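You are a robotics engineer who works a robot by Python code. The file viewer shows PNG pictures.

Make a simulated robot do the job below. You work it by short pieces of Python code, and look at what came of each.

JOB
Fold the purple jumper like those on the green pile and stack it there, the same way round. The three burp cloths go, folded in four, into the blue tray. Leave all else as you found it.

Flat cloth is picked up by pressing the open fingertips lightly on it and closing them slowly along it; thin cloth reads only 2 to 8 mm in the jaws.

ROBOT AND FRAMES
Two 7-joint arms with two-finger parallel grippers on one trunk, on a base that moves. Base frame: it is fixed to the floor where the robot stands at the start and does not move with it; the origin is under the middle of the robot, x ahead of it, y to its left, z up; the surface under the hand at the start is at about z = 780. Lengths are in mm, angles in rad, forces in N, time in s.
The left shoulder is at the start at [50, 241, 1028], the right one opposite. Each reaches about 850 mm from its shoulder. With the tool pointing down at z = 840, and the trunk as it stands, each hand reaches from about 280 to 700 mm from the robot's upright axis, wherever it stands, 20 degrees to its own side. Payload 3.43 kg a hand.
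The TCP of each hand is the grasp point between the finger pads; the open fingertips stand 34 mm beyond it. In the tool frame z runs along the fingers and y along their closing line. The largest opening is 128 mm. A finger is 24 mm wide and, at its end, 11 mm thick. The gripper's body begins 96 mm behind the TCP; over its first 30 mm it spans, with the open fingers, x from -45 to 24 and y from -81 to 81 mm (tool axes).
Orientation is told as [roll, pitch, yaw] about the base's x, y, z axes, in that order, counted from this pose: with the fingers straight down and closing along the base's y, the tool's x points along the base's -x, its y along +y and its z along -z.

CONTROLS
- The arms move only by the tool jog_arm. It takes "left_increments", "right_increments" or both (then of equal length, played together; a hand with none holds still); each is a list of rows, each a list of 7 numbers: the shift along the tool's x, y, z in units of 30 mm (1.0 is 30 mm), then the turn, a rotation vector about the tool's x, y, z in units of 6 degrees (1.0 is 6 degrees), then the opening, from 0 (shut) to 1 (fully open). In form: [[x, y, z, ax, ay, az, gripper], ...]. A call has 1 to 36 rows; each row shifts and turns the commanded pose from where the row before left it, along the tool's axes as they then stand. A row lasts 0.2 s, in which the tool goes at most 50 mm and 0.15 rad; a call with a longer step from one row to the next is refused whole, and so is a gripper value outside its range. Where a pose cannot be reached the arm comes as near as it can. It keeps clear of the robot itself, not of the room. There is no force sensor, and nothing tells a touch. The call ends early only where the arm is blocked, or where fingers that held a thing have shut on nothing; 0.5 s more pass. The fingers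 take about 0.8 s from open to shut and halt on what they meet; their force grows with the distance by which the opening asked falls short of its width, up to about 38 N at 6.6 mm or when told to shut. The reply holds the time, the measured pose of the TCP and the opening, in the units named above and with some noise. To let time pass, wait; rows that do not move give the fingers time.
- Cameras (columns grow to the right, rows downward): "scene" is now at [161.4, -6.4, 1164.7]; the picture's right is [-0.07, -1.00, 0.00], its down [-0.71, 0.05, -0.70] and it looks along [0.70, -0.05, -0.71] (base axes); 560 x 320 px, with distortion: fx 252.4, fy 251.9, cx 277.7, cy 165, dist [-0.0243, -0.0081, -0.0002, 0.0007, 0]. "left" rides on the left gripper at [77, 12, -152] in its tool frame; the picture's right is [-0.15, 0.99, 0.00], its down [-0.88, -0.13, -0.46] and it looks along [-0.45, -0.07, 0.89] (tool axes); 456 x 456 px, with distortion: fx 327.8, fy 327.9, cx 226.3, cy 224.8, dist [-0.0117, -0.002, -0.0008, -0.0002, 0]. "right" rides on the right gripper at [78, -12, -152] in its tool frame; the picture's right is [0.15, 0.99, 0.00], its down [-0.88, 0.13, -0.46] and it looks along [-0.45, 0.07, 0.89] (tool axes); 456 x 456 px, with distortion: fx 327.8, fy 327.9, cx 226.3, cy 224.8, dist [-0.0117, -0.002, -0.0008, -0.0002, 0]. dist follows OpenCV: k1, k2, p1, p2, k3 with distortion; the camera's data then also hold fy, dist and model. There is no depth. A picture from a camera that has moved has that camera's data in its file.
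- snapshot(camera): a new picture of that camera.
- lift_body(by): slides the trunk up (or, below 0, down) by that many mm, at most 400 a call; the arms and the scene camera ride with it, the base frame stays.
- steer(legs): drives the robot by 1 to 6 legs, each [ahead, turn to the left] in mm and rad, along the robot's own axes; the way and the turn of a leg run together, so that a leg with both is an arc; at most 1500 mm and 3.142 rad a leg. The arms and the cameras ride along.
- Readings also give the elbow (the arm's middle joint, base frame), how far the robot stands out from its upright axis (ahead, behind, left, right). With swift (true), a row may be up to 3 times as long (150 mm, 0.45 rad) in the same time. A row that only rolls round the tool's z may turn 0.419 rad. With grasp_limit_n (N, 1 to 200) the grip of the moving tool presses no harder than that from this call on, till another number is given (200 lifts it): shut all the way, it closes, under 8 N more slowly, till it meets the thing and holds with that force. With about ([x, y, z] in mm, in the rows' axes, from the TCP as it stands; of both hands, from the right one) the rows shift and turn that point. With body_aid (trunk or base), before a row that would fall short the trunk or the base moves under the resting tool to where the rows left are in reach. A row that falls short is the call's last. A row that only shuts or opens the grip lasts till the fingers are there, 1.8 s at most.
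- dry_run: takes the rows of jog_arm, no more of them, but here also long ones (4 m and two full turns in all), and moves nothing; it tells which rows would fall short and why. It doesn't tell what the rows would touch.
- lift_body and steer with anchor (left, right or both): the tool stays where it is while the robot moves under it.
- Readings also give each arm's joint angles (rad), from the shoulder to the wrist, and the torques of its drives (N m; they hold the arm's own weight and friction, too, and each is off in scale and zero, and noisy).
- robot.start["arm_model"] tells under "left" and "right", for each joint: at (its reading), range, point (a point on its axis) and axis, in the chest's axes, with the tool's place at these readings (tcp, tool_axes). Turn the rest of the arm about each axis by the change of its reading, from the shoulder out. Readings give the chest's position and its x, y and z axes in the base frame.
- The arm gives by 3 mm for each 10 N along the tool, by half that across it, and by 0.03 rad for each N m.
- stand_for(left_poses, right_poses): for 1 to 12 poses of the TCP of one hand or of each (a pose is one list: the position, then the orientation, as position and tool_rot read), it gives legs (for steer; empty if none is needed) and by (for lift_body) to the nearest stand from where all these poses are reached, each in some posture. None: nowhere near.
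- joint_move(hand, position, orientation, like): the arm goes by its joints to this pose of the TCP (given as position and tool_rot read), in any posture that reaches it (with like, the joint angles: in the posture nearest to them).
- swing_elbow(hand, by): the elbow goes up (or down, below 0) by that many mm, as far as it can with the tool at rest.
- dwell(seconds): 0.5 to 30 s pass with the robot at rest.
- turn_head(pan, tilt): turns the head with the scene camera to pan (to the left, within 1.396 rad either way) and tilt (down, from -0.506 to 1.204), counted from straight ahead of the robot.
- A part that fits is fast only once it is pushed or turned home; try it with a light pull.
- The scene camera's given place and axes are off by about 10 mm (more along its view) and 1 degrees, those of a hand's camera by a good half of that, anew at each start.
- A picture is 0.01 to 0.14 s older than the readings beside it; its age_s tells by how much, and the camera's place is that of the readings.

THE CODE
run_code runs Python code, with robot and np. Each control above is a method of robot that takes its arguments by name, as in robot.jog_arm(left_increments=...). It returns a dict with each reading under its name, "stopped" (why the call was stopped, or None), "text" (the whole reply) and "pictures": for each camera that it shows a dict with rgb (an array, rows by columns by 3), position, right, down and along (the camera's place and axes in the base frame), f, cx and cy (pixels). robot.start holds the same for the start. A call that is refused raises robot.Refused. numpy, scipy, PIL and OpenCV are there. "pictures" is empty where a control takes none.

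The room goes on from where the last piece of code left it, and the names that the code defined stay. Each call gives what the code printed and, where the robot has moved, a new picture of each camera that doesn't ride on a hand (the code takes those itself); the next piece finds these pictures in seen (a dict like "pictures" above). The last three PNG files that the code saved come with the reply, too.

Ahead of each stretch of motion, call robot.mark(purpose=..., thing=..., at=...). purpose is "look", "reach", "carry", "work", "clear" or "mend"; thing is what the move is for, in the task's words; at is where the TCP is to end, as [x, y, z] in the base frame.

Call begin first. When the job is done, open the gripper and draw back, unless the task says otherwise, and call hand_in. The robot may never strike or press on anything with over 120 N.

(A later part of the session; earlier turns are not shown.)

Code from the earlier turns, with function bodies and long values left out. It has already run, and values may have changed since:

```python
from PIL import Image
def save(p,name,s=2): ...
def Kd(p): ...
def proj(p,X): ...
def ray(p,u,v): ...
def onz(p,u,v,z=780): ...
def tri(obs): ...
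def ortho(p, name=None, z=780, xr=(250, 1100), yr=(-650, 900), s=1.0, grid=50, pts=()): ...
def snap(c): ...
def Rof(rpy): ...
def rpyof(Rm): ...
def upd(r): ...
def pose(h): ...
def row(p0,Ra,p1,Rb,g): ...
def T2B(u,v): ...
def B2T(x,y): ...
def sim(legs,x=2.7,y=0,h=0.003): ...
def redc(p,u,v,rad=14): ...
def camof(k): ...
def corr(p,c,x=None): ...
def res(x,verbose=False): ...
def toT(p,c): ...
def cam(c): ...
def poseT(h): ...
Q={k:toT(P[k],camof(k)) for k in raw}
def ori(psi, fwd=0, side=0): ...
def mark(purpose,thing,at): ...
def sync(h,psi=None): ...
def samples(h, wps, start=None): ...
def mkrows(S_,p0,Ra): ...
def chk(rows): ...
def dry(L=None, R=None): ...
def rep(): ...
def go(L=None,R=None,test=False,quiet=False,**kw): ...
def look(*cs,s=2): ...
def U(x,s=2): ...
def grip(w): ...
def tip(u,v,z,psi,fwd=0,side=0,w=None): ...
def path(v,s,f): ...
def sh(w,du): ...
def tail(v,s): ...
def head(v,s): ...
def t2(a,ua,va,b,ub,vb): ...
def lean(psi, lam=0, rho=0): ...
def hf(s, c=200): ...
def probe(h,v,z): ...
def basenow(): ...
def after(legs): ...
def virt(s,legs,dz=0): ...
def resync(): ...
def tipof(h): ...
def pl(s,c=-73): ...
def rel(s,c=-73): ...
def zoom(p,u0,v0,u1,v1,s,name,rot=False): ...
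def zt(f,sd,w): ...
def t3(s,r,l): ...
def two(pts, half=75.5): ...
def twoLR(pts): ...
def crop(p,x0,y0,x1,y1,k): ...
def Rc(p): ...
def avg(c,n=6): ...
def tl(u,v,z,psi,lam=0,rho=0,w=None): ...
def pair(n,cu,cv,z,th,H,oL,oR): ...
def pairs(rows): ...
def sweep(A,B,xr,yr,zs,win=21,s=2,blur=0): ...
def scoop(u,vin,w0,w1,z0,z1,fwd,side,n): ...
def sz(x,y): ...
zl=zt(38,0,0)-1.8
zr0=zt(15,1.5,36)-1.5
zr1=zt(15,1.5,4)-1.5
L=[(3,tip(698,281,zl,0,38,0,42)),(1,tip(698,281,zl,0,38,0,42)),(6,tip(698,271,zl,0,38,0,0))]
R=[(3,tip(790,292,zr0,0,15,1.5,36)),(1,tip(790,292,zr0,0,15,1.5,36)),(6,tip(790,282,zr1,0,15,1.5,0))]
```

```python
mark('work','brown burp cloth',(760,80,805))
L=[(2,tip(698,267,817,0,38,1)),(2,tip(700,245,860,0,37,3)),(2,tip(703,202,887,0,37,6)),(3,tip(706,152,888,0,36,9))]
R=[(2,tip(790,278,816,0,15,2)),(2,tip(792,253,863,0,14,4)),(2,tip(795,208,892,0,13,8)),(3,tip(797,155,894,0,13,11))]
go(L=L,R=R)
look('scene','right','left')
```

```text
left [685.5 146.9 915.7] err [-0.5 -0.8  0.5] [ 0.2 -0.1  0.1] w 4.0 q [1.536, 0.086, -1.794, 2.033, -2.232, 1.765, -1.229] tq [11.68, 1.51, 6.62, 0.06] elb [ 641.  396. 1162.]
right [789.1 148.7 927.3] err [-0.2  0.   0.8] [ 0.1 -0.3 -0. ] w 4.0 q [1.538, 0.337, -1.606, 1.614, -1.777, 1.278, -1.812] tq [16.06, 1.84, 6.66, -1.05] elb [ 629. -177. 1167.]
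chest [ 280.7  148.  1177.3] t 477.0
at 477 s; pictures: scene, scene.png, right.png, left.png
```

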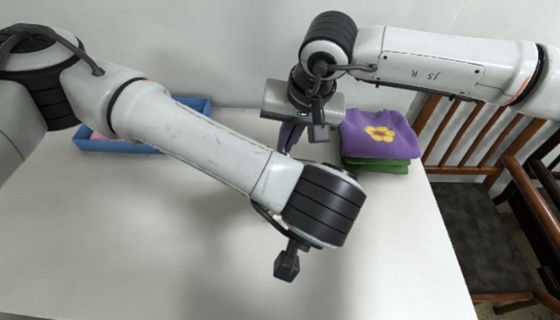

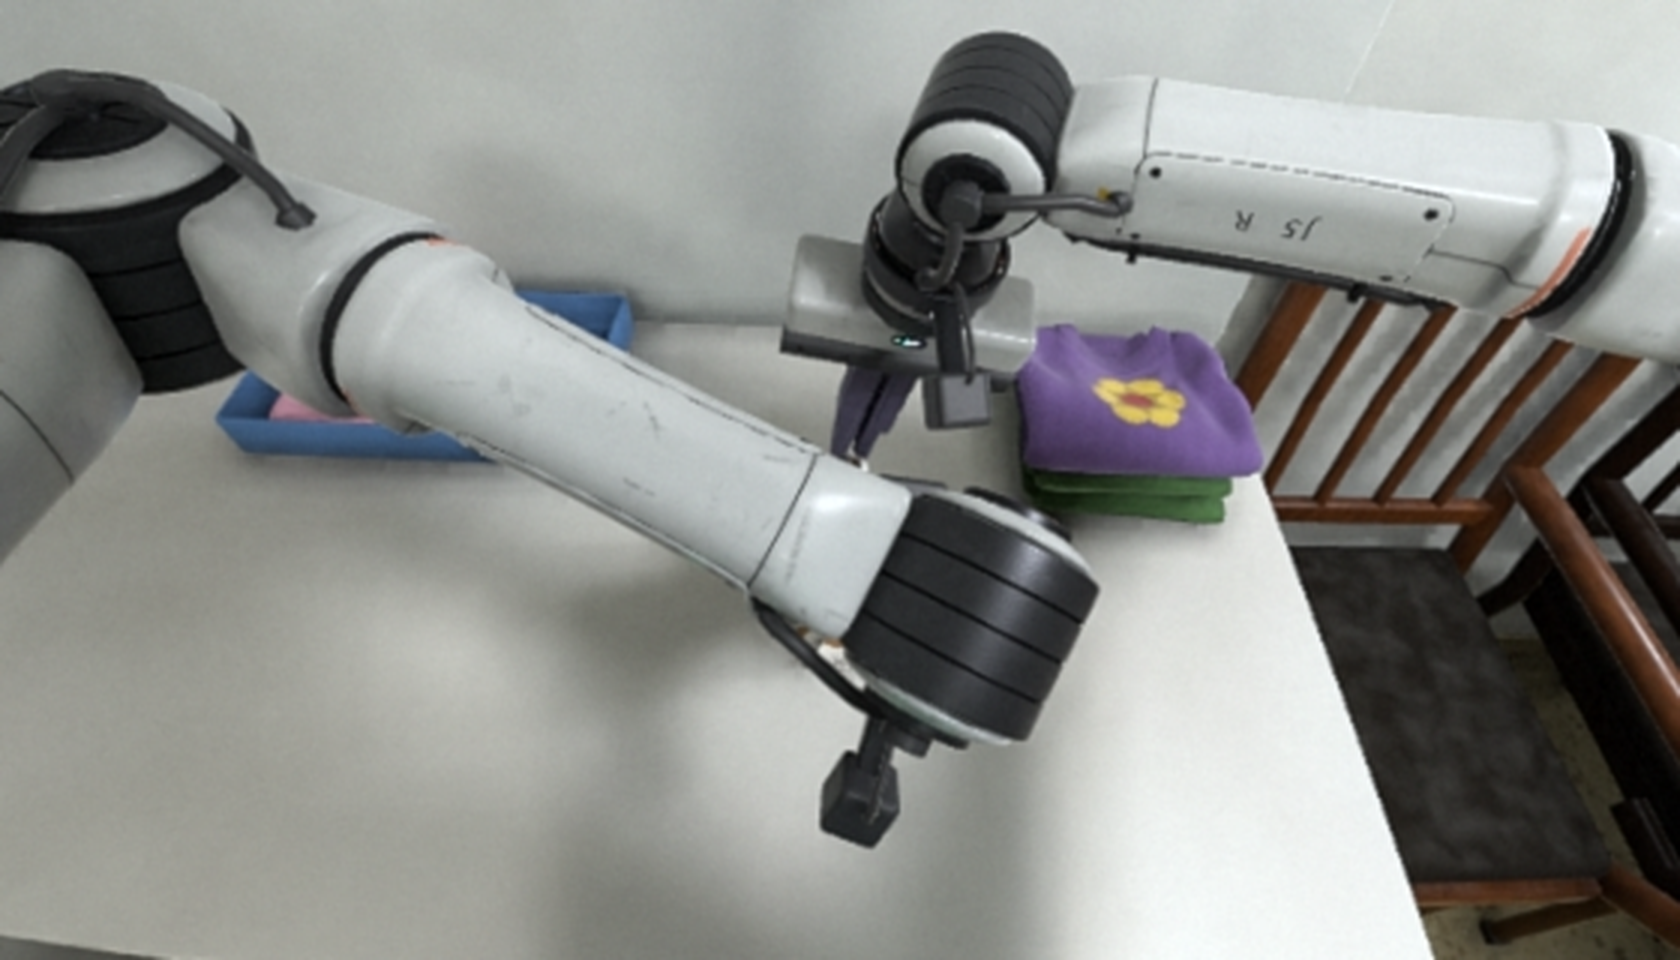

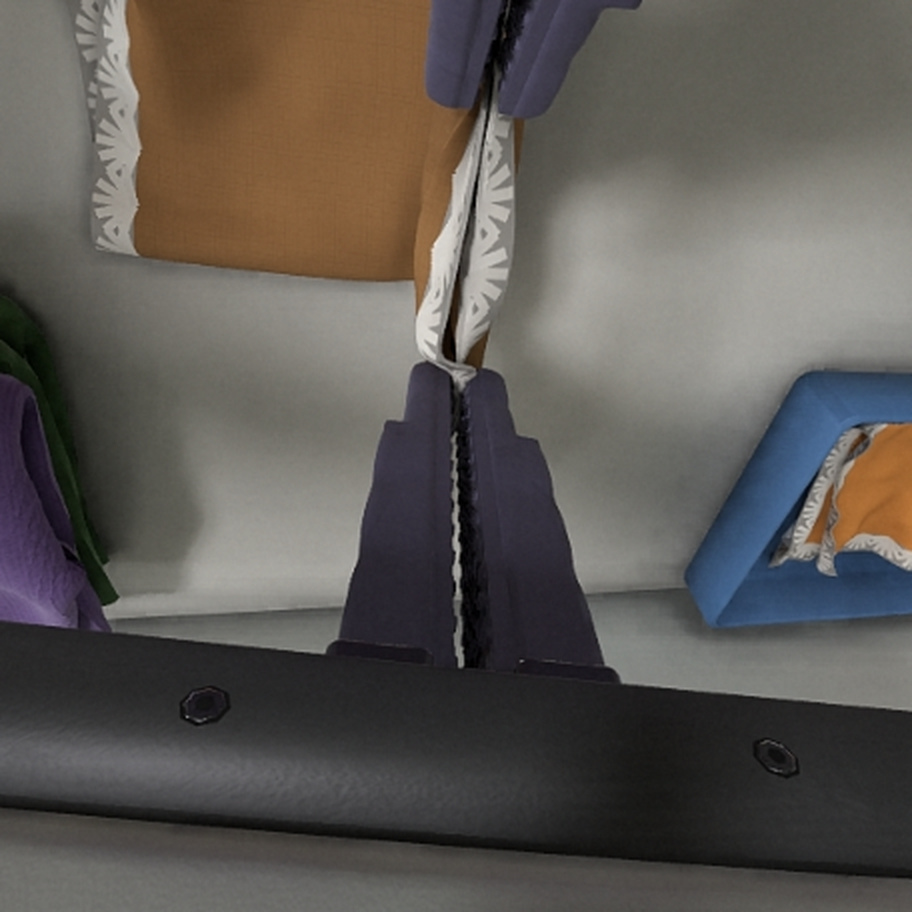

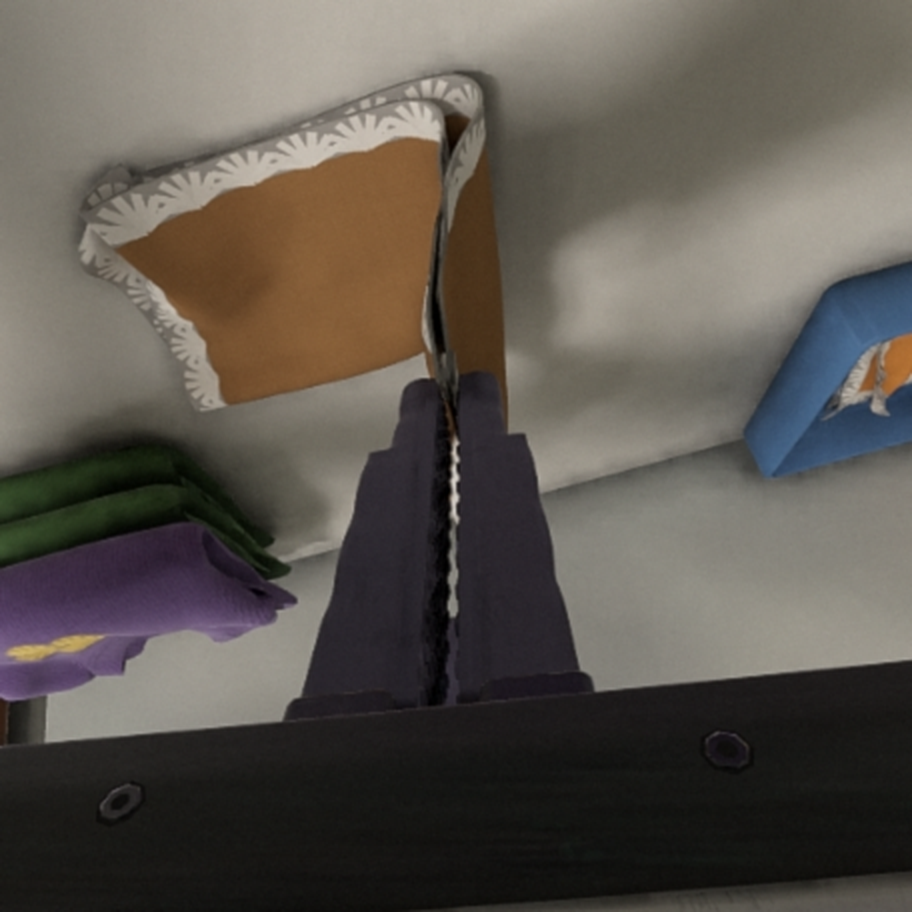

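```python
t2('l',200,411,'r',96,249)
for nm,c,x,y,z in(('NR top','l',82,215,795),('NR low','l',80,262,786),('near mid','l',250,138,784),('fold near','l',455,72,784),('mid','l',150,325,785),('FR','l',200,411,790),('right','r',76,20,785),('FR','r',96,249,790),('far','r',400,281,790)):
    print(nm,onz(Q[c],U(x),U(y),z).round(1))
```

```text
[801.2  31.7 794.6] [array([-0.8,  0.2]), array([1.1, 0.3])]
NR top [678.5  49.5 795. ]
NR low [703.8  32.4 786. ]
near mid [675.1 109.8 784. ]
fold near [671.2 181.6 784. ]
mid [745.4  37.1 785. ]
FR [807.4  29.8 790. ]
right [725.5  37.2 785. ]
FR [803.2  29.5 790. ]
far [810.6 151.1 790. ]
at 477 s; pictures: none, as the robot has not moved
```

```python
L=[(2,tip(705,116,863,0,36,12)),(2,tip(704,88,829,0,35,15)),(3,tip(704,75,806,0,35,17))]
R=[(2,tip(797,113,868,0,12,15)),(2,tip(796,83,831,0,11,19)),(3,tip(796,68,803,0,11,22))]
go(L=L,R=R)
look('right','left')
```

```text
left [684.9  66.7 832.8] err [ 0.4 -0.2  0.2] [-0.2  0.1  0.1] w 4.0 q [1.396, -0.281, -1.953, 1.539, -2.232, 1.693, -1.295] tq [11.44, 0.13, 6.84, 0.15] elb [ 618.  285. 1120.]
right [789.3  55.1 834.9] err [-0.2 -0.4  1. ] [-0.2 -0.3 -0.2] w 4.0 q [1.304, 0.679, -1.616, 1.682, -1.78, 0.958, -2.084] tq [14.26, 3.4, 6.32, 0.61] elb [ 575. -273. 1110.]
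chest [ 280.7  148.1 1178. ] t 478.9
at 479 s; pictures: scene, right.png, left.png
```

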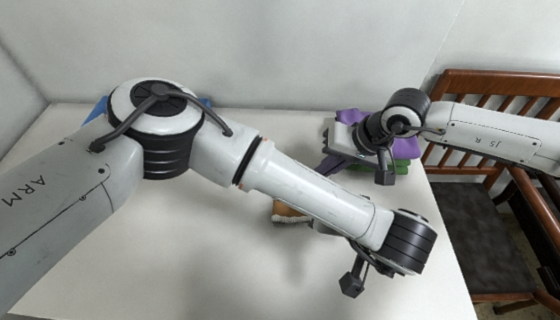

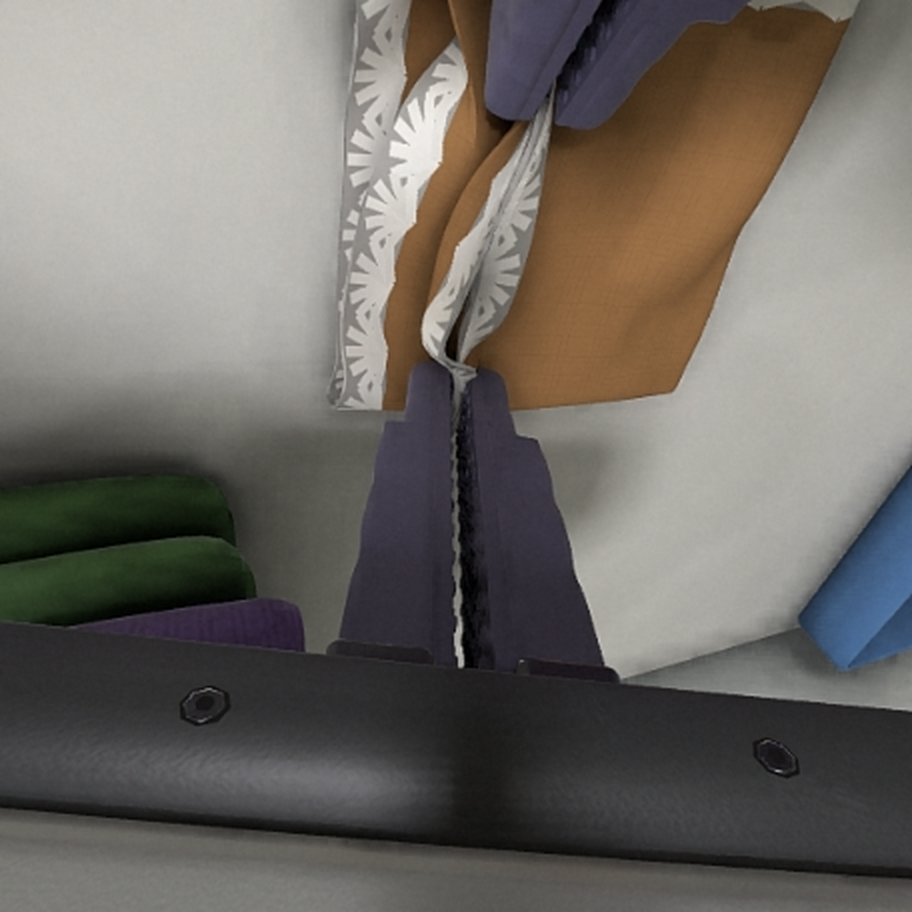

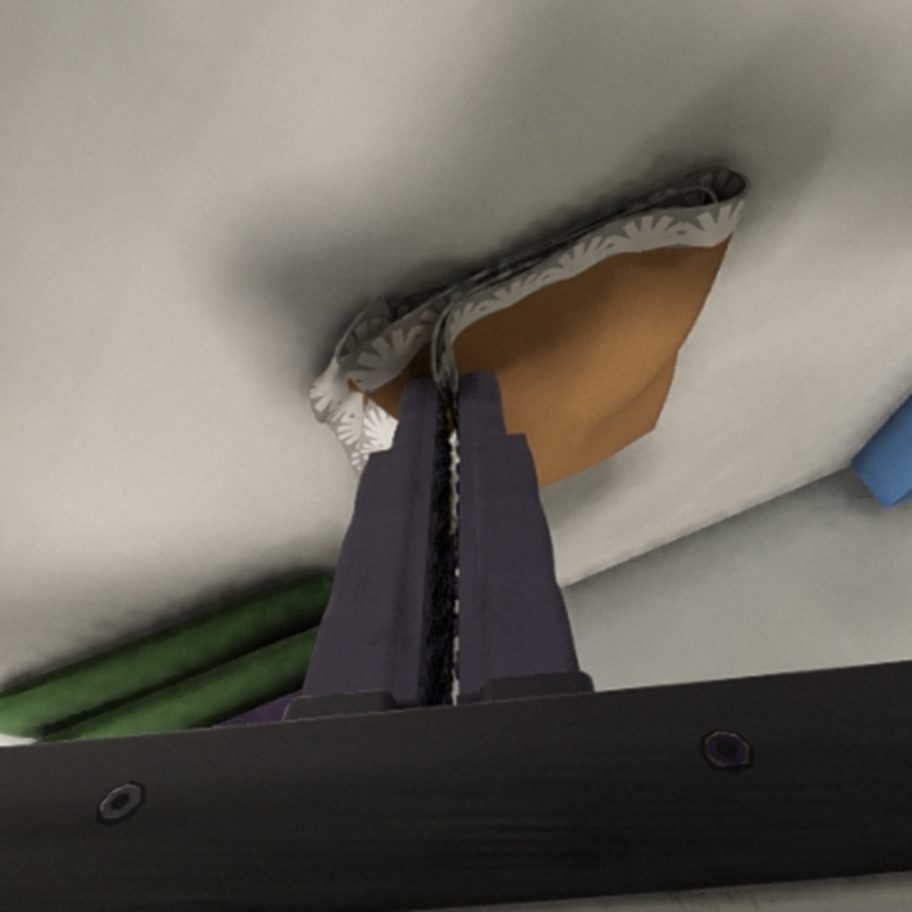

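```python
mark('clear','brown burp cloth',(735,155,870))
L=[(1,tip(704,69,804,0,35,16)),(2,tip(704,64,803,0,35,14,18)),(3,tip(704,45,802,0,35,8,20)),(2,tip(704,30,803,0,35,4,20)),(3,tip(702,24,835,0,34,3,26)),(3,tip(706,64,872,0,32,0,40)),(4,tip(728,152,872,0,30,-1,48))]
R=[(1,tip(796,66,801,0,11,21)),(2,tip(796,61,799,0,11,18,18)),(3,tip(795,44,796,0,11,11,20)),(2,tip(794,29,796,0,11,7,20)),(3,tip(790,26,830,0,10,7,22)),(3,tip(785,2,890,0,8,8,26)),(4,tip(735,-70,900,0,12,20,30))]
go(L=L,R=R)
look('scene','right','left')
```

```text
left [710.7 152.1 901.9] err [-0.3 -0.4  0.5] [ 0.2 -0.3 -0. ] w 48.2 q [1.524, 0.255, -1.773, 2.023, -2.225, 1.517, -1.293] tq [12.53, 0.73, 7.11, 0.08] elb [ 636.  448. 1159.]
right [727.4 -81.6 932.6] err [-0.5 -0.2  1.3] [-0.1 -0.2 -0.1] w 29.5 q [1.44, 1.182, -1.513, 2.035, -1.578, 1.138, -2.267] tq [11.04, 2.54, 6.15, -0.77] elb [ 466. -373. 1161.]
chest [ 280.4  147.9 1177.6] t 483.1
at 483 s; pictures: scene, scene.png, right.png, left.png
```

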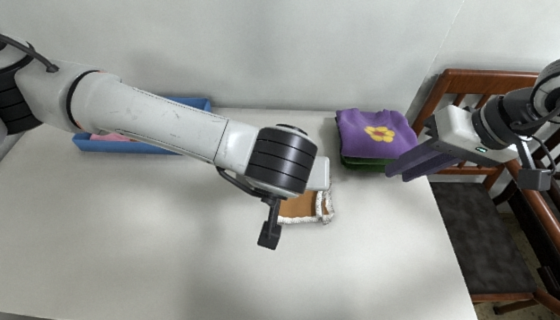

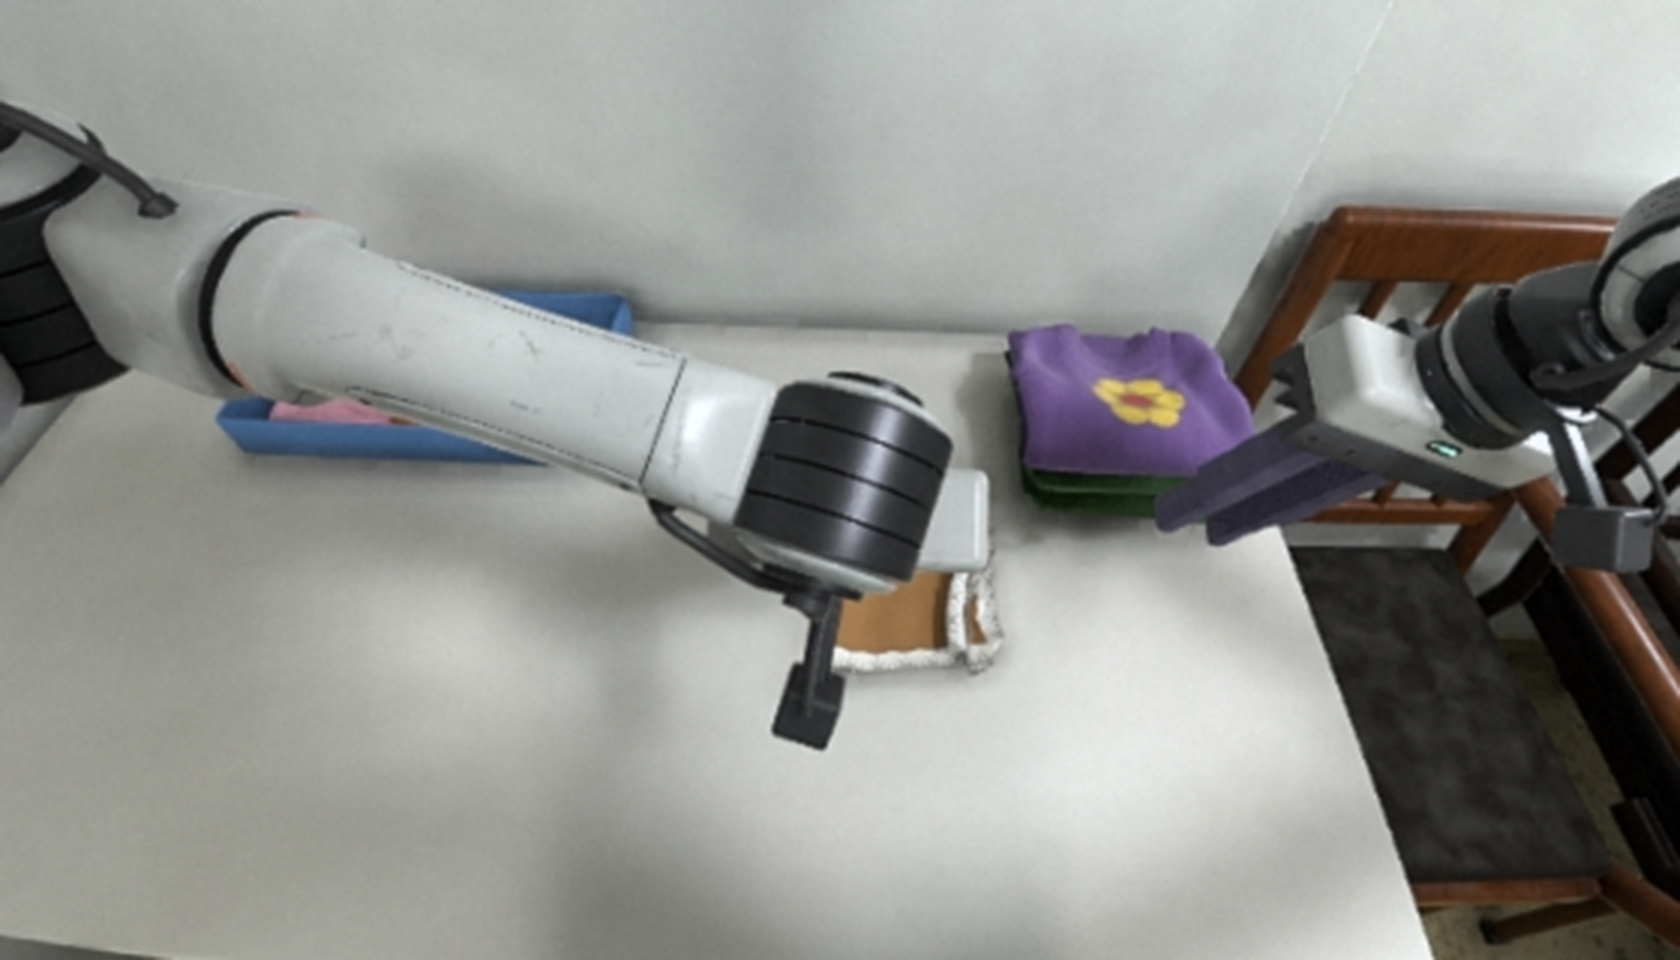

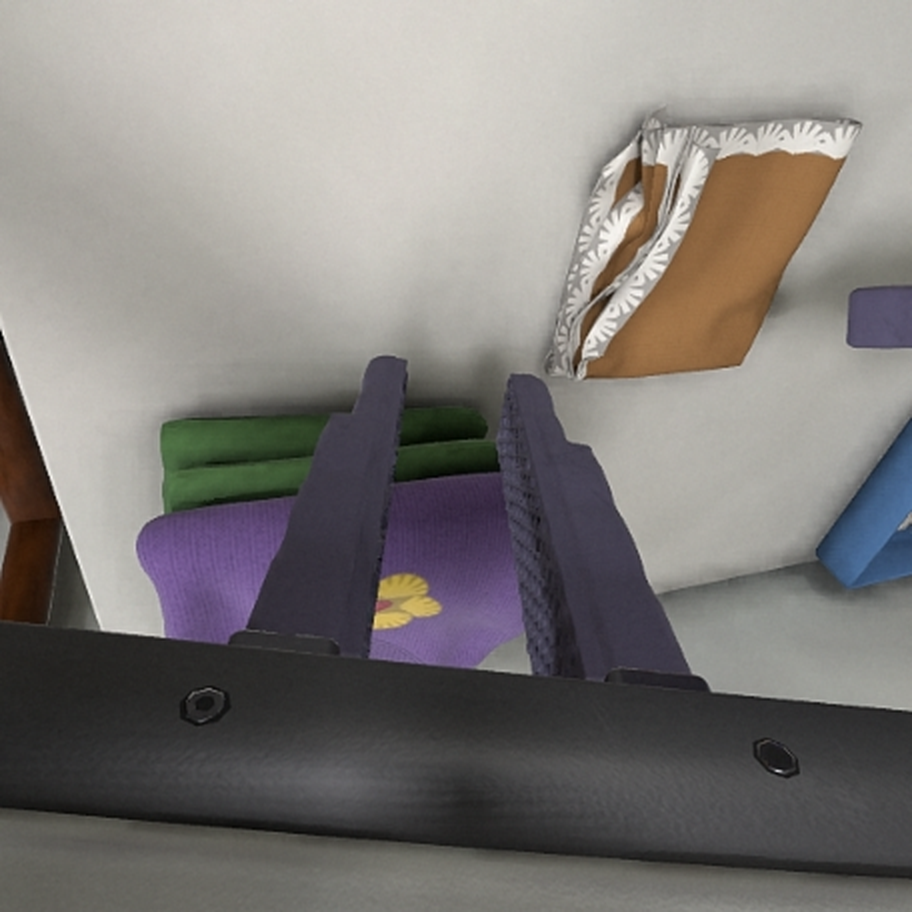

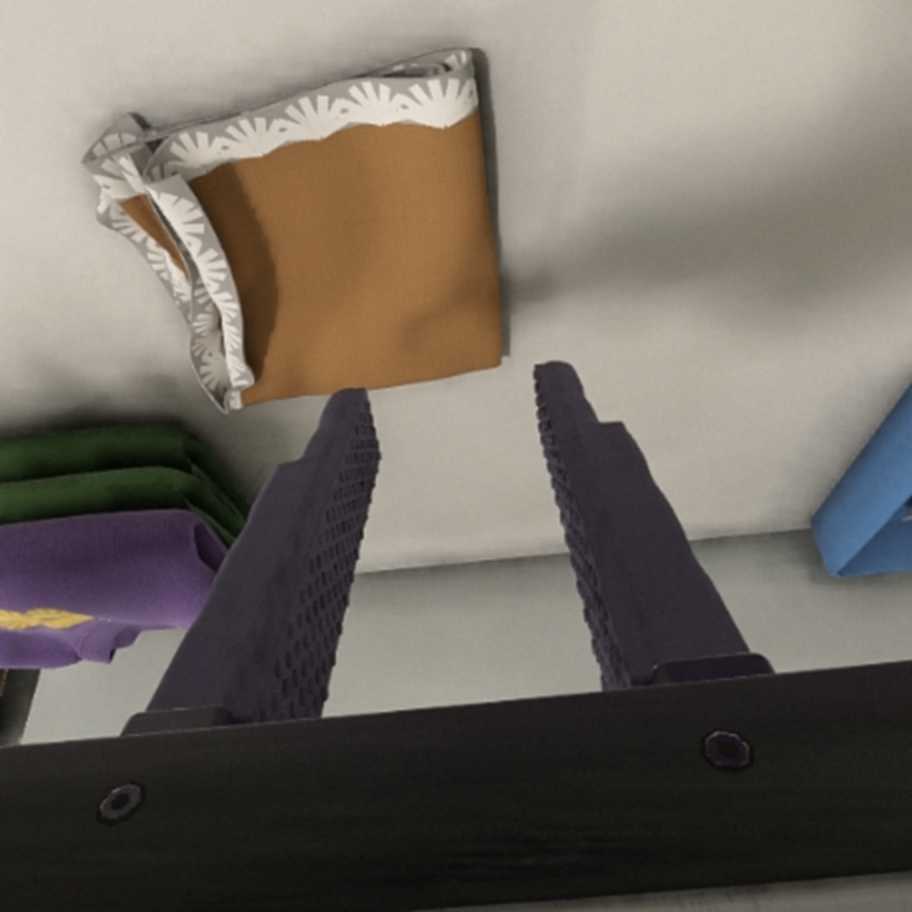

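```python
avg('left',6); avg('right',6)
a=Image.fromarray(Q['l']['rgb'][10:220,30:270]).resize((960,840),Image.LANCZOS).rotate(180)
b=Image.fromarray(Q['r']['rgb'][40:208,255:447]).resize((960,840),Image.LANCZOS).rotate(180)
Image.fromarray(np.hstack([a,b])).save('z1.png')
a=ortho(Q['l'],None,z=790,xr=(650,830),yr=(10,200),s=4.5,grid=20)
b=ortho(Q['r'],None,z=790,xr=(650,830),yr=(10,200),s=4.5,grid=20)
Image.fromarray(np.hstack([a,b])).save('o1.png')
t2('l',181,175,'r',719,149)
t2('l',145,183,'r',695,138)
t2('l',501,365,'r',742,365)
t2('l',478,80,'r',860,122)
t2('l',236,407,'r',581,377)
t2('l',254,384,'r',586,360)
```

```text
[680.9  76.4 807.4] [array([0.6, 1.2]), array([-0.1, -0.9])]
[679.6  63.9 806.6] [array([-1.5, -2.5]), array([0.2, 2. ])]
[809.3 168.6 791. ] [array([0.3, 0.8]), array([-0.3, -0.6])]
[670.9 169.2 792.6] [array([-1.4, -3.9]), array([0.2, 2.4])]
[799.8  44.3 804.5] [array([0.3, 0.6]), array([-0.2, -0.6])]
[797.1  52.5 793.5] [array([0.1, 0.1]), array([-0. , -0.1])]
at 483 s; pictures: z1.png, o1.png
```

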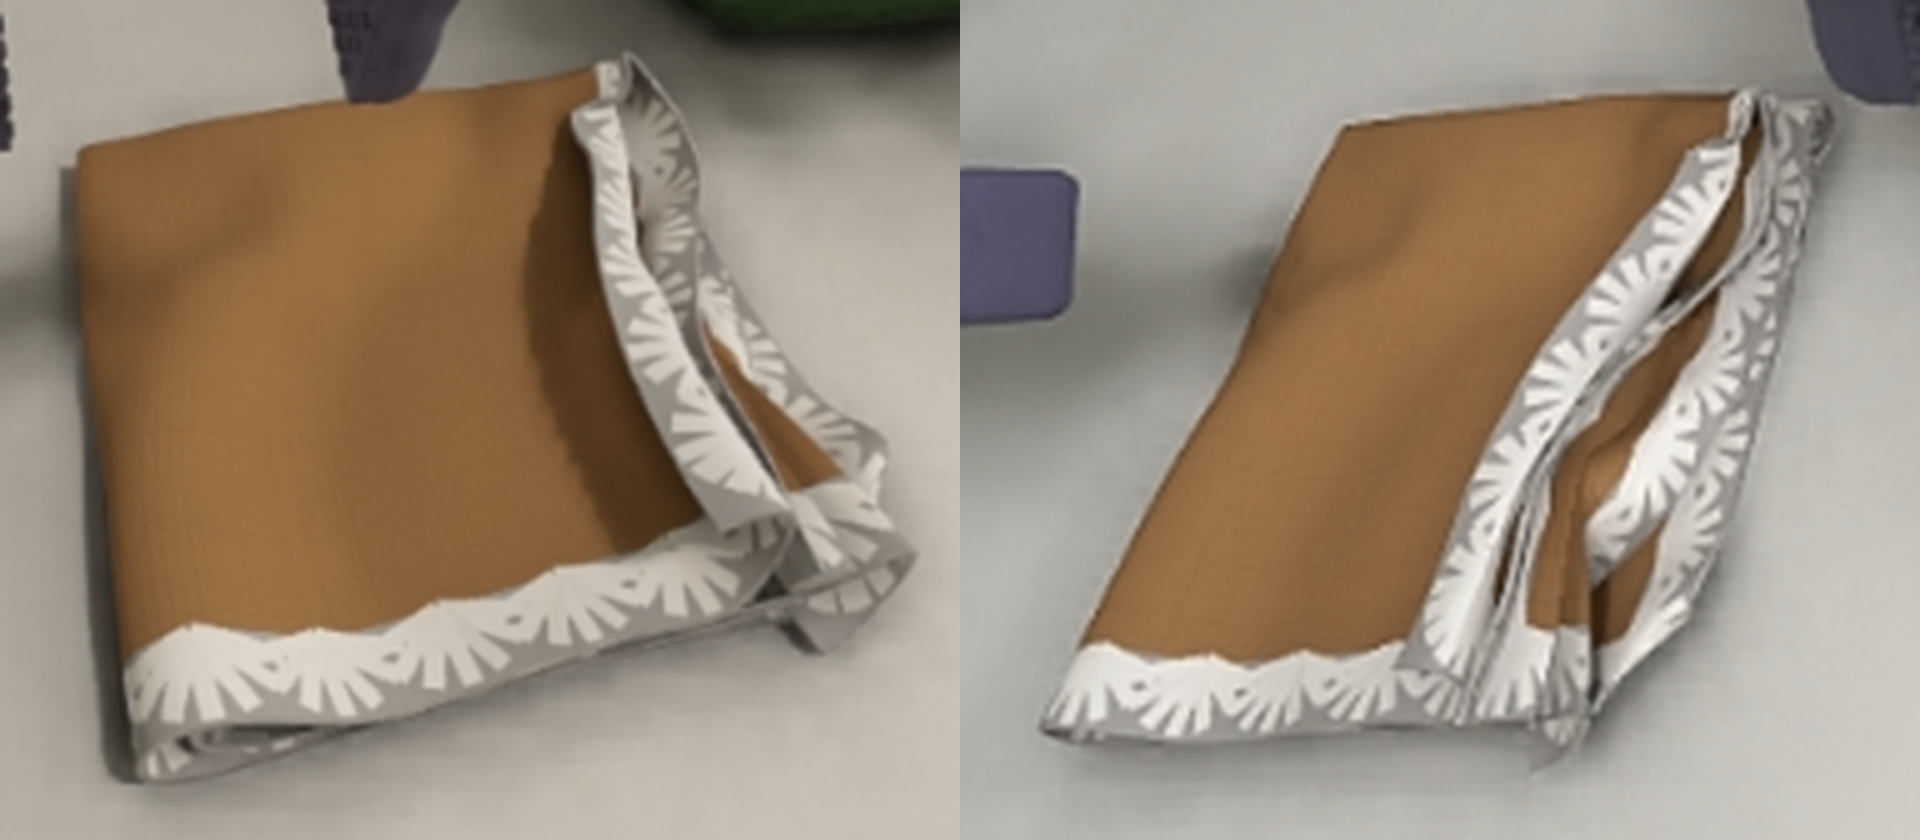

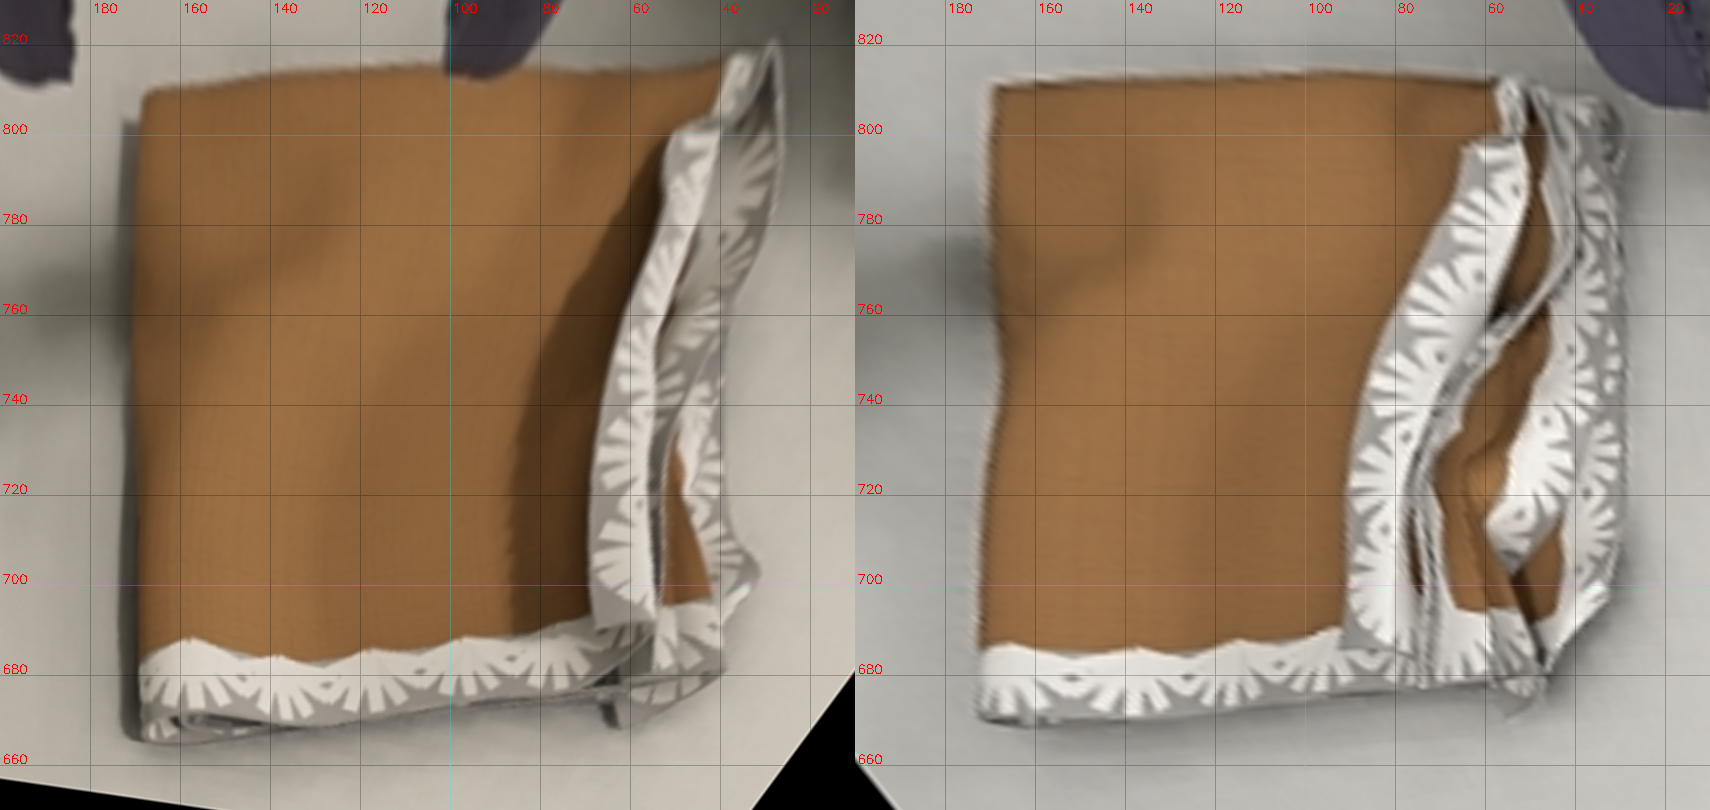

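```python
mark('work','brown burp cloth',(708,70,788))
L=[(4,tip(711,106,822,0,22,-3,12)),(3,tip(709,100,786.6,0,20,-3,12)),(7,tip(709,72,787.9,0,20,-3,68)),(2,tip(709,71,787.9,0,20,-3,68)),(2,tip(710,72,822,0,21,-3,68)),(4,tip(735,140,858,0,29,-1,52))]
go(L=L)
look('right','left')
a=ortho(Q['l'],None,z=790,xr=(650,830),yr=(10,200),s=4.5,grid=20)
b=ortho(Q['r'],None,z=790,xr=(650,830),yr=(10,200),s=4.5,grid=20)
Image.fromarray(np.hstack([a,b])).save('o1.png')
```

```text
left [718.3 140.3 887.8] err [-0.2 -0.3  0.1] [ 0.1  0.2 -0. ] w 52.0 q [1.497, 0.22, -1.775, 1.944, -2.218, 1.484, -1.326] tq [12.95, 0.76, 7.2, -0.39] elb [ 637.  437. 1151.]
right [727.7 -81.6 932.4] err [-0.2 -0.2  1.1] [-0.1 -0.1 -0.1] w 29.5 q [1.442, 1.18, -1.513, 2.033, -1.578, 1.14, -2.267] tq [10.92, 2.7, 6.28, -0.36] elb [ 466. -373. 1161.]
chest [ 280.8  147.9 1177.4] t 488.0
at 488 s; pictures: scene, right.png, left.png, o1.png
```

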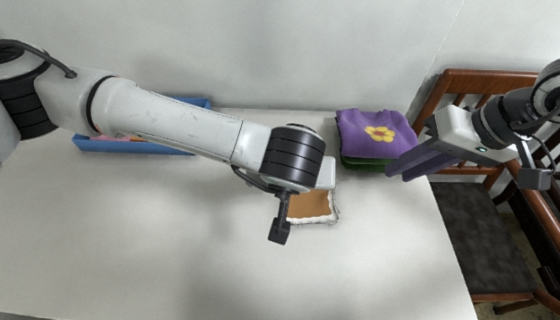

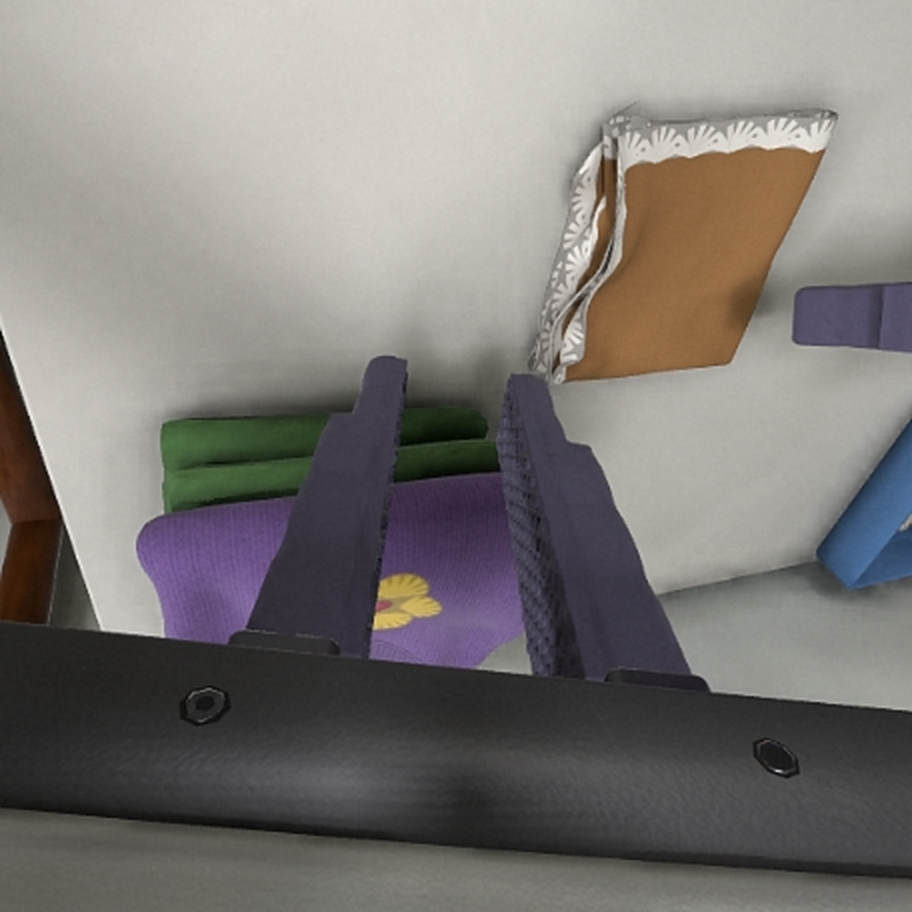

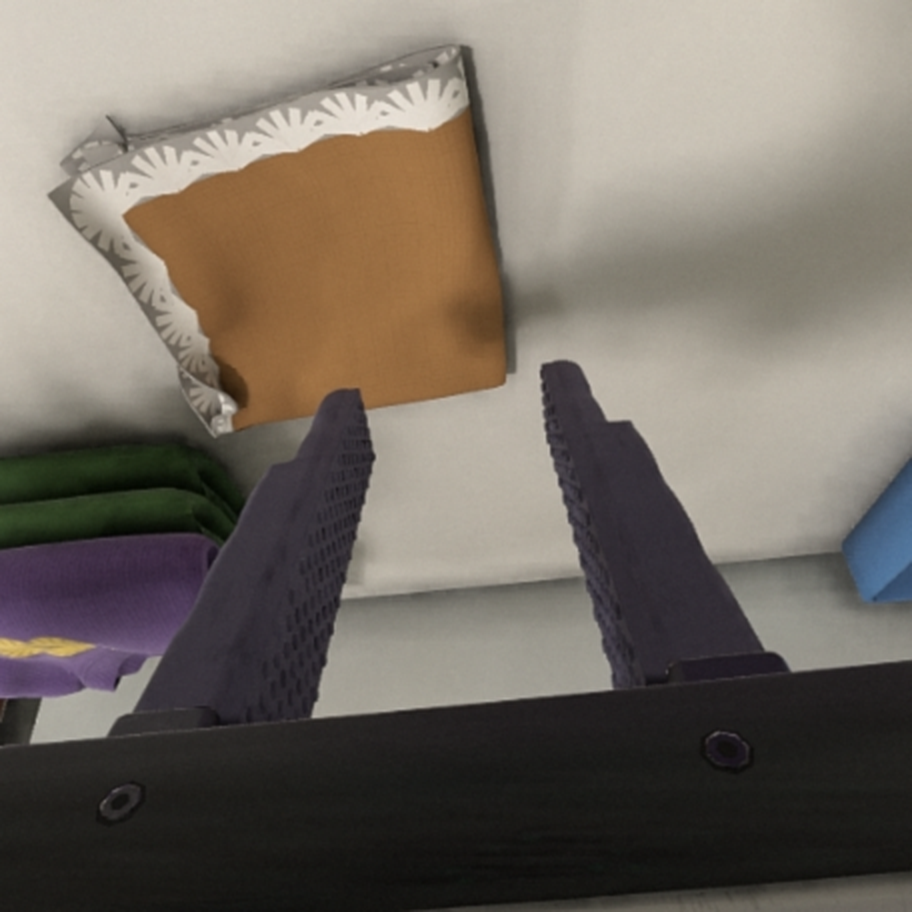

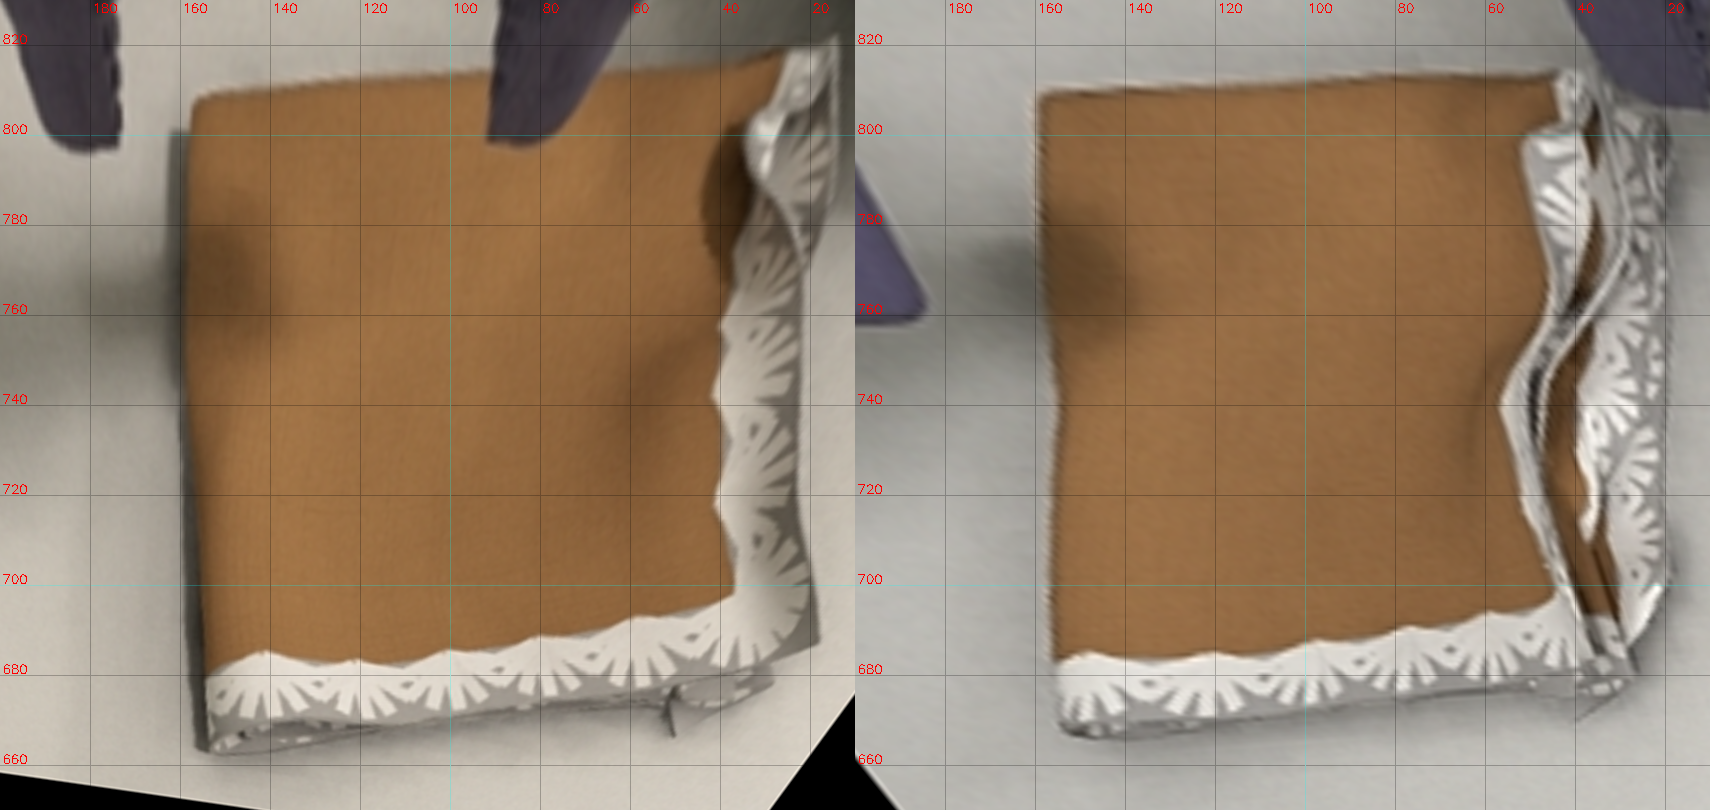

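```python
mark('reach','brown burp cloth',(746,142,786))
L=[(3,tip(745,142,815,0,30,-1.5,48)),(3,tip(746,143,786.4,0,30,-1.5,48)),(1,tip(746,143,786.4,0,30,-1.5,48)),(6,tip(746,123.5,786,0,30,-1,0))]
go(L=L)
look('right','left')
```

```text
left [729.4 124.4 818.2] err [0.4 0.4 2.8] [ 0.1 -0.3  0.2] w 6.2 q [1.374, 0.141, -1.883, 1.787, -2.379, 1.388, -1.292] tq [10.47, 0.21, 5.8, 0.42] elb [ 634.  414. 1111.]
right [727.5 -81.4 932.6] err [-0.4  0.   1.3] [-0.2 -0.2 -0.1] w 29.5 q [1.442, 1.18, -1.513, 2.033, -1.578, 1.14, -2.265] tq [10.93, 2.97, 6.28, -0.42] elb [ 466. -373. 1161.]
chest [ 280.4  148.1 1177.4] t 491.1
at 491 s; pictures: scene, right.png, left.png
```

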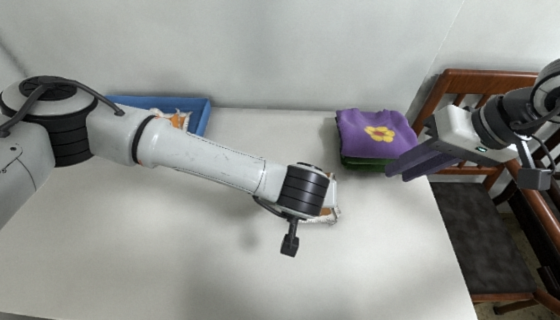

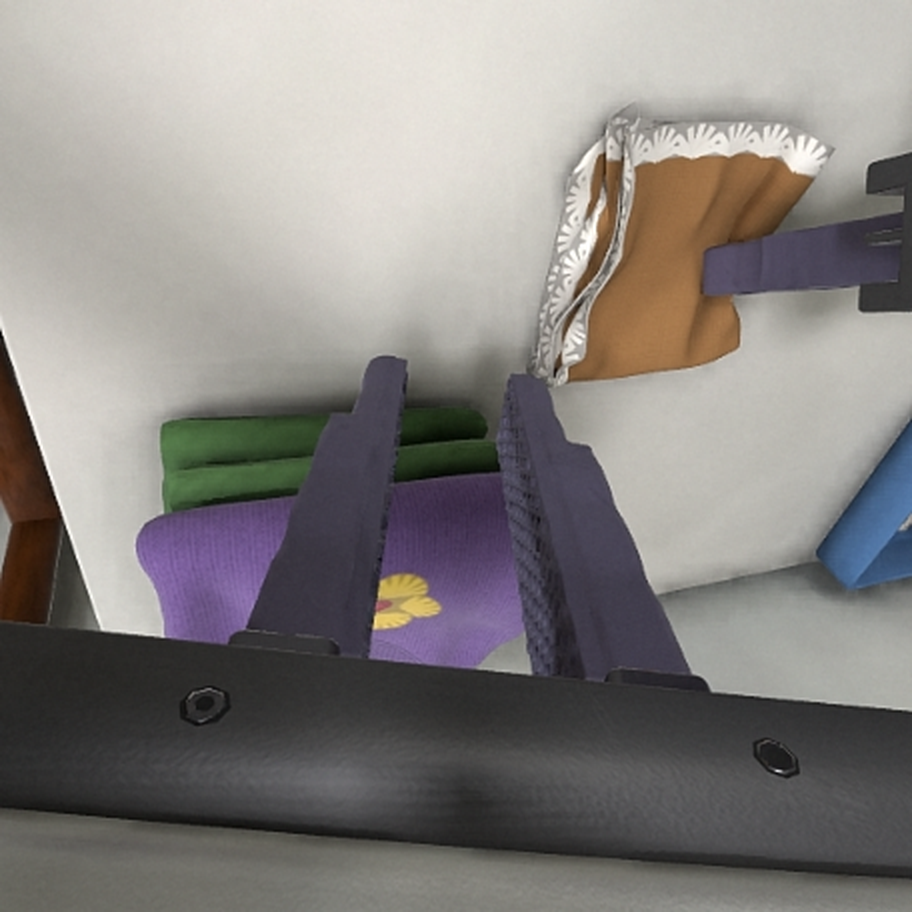

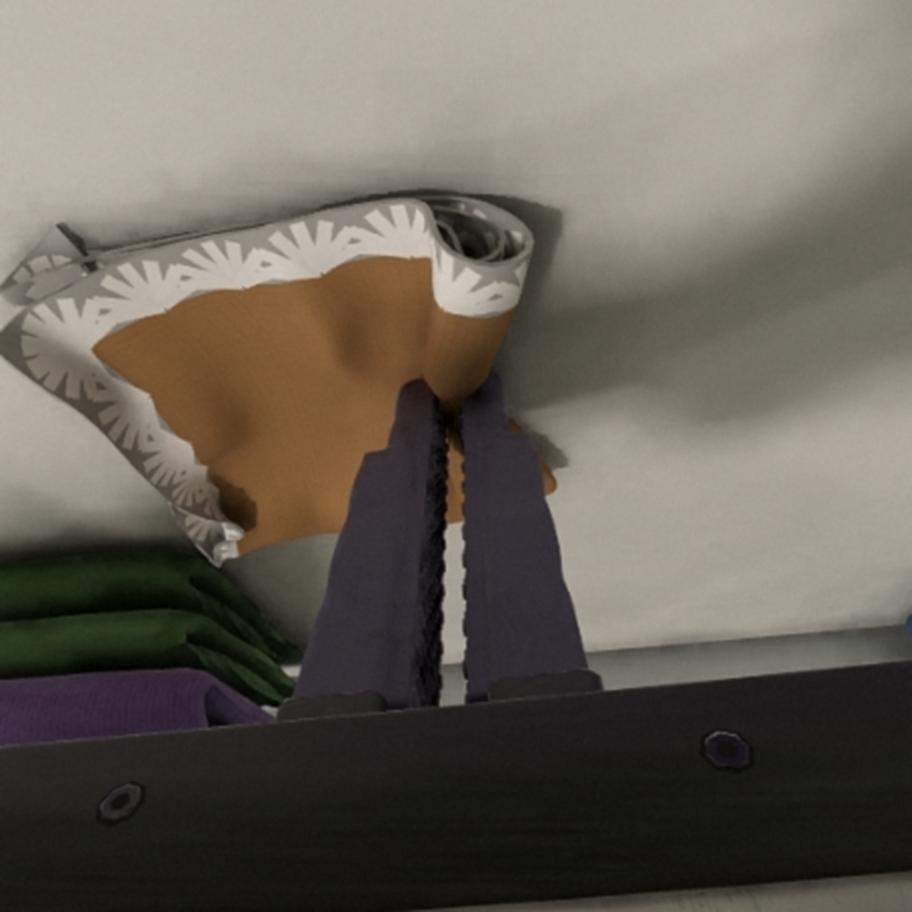

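```python
mark('carry','brown burp cloth',(950,570,975))
go(L=[(2,tip(746,123,815,0,30,-2)),(3,tip(752,134,875,0,30,-2)),(3,tip(768,170,925,0,30,-2))])
look('scene','right','left')
```

```text
left [750.5 170.4 955.5] err [-0.5 -0.6  1.1] [ 0.1 -0.1  0.1] w 3.2 q [1.6, 0.351, -1.663, 1.977, -2.105, 1.496, -1.461] tq [13.04, 1.24, 7.11, -1.31] elb [ 629.  477. 1186.]
right [727.7 -81.6 932.4] err [-0.2 -0.2  1.1] [-0.1 -0.1 -0.1] w 29.5 q [1.47, 1.18, -1.548, 2.033, -1.573, 1.126, -2.267] tq [10.98, 2.82, 6.3, -0.41] elb [ 467. -372. 1165.]
chest [ 280.6  147.9 1178.3] t 493.3
at 494 s; pictures: scene, scene.png, right.png, left.png
```

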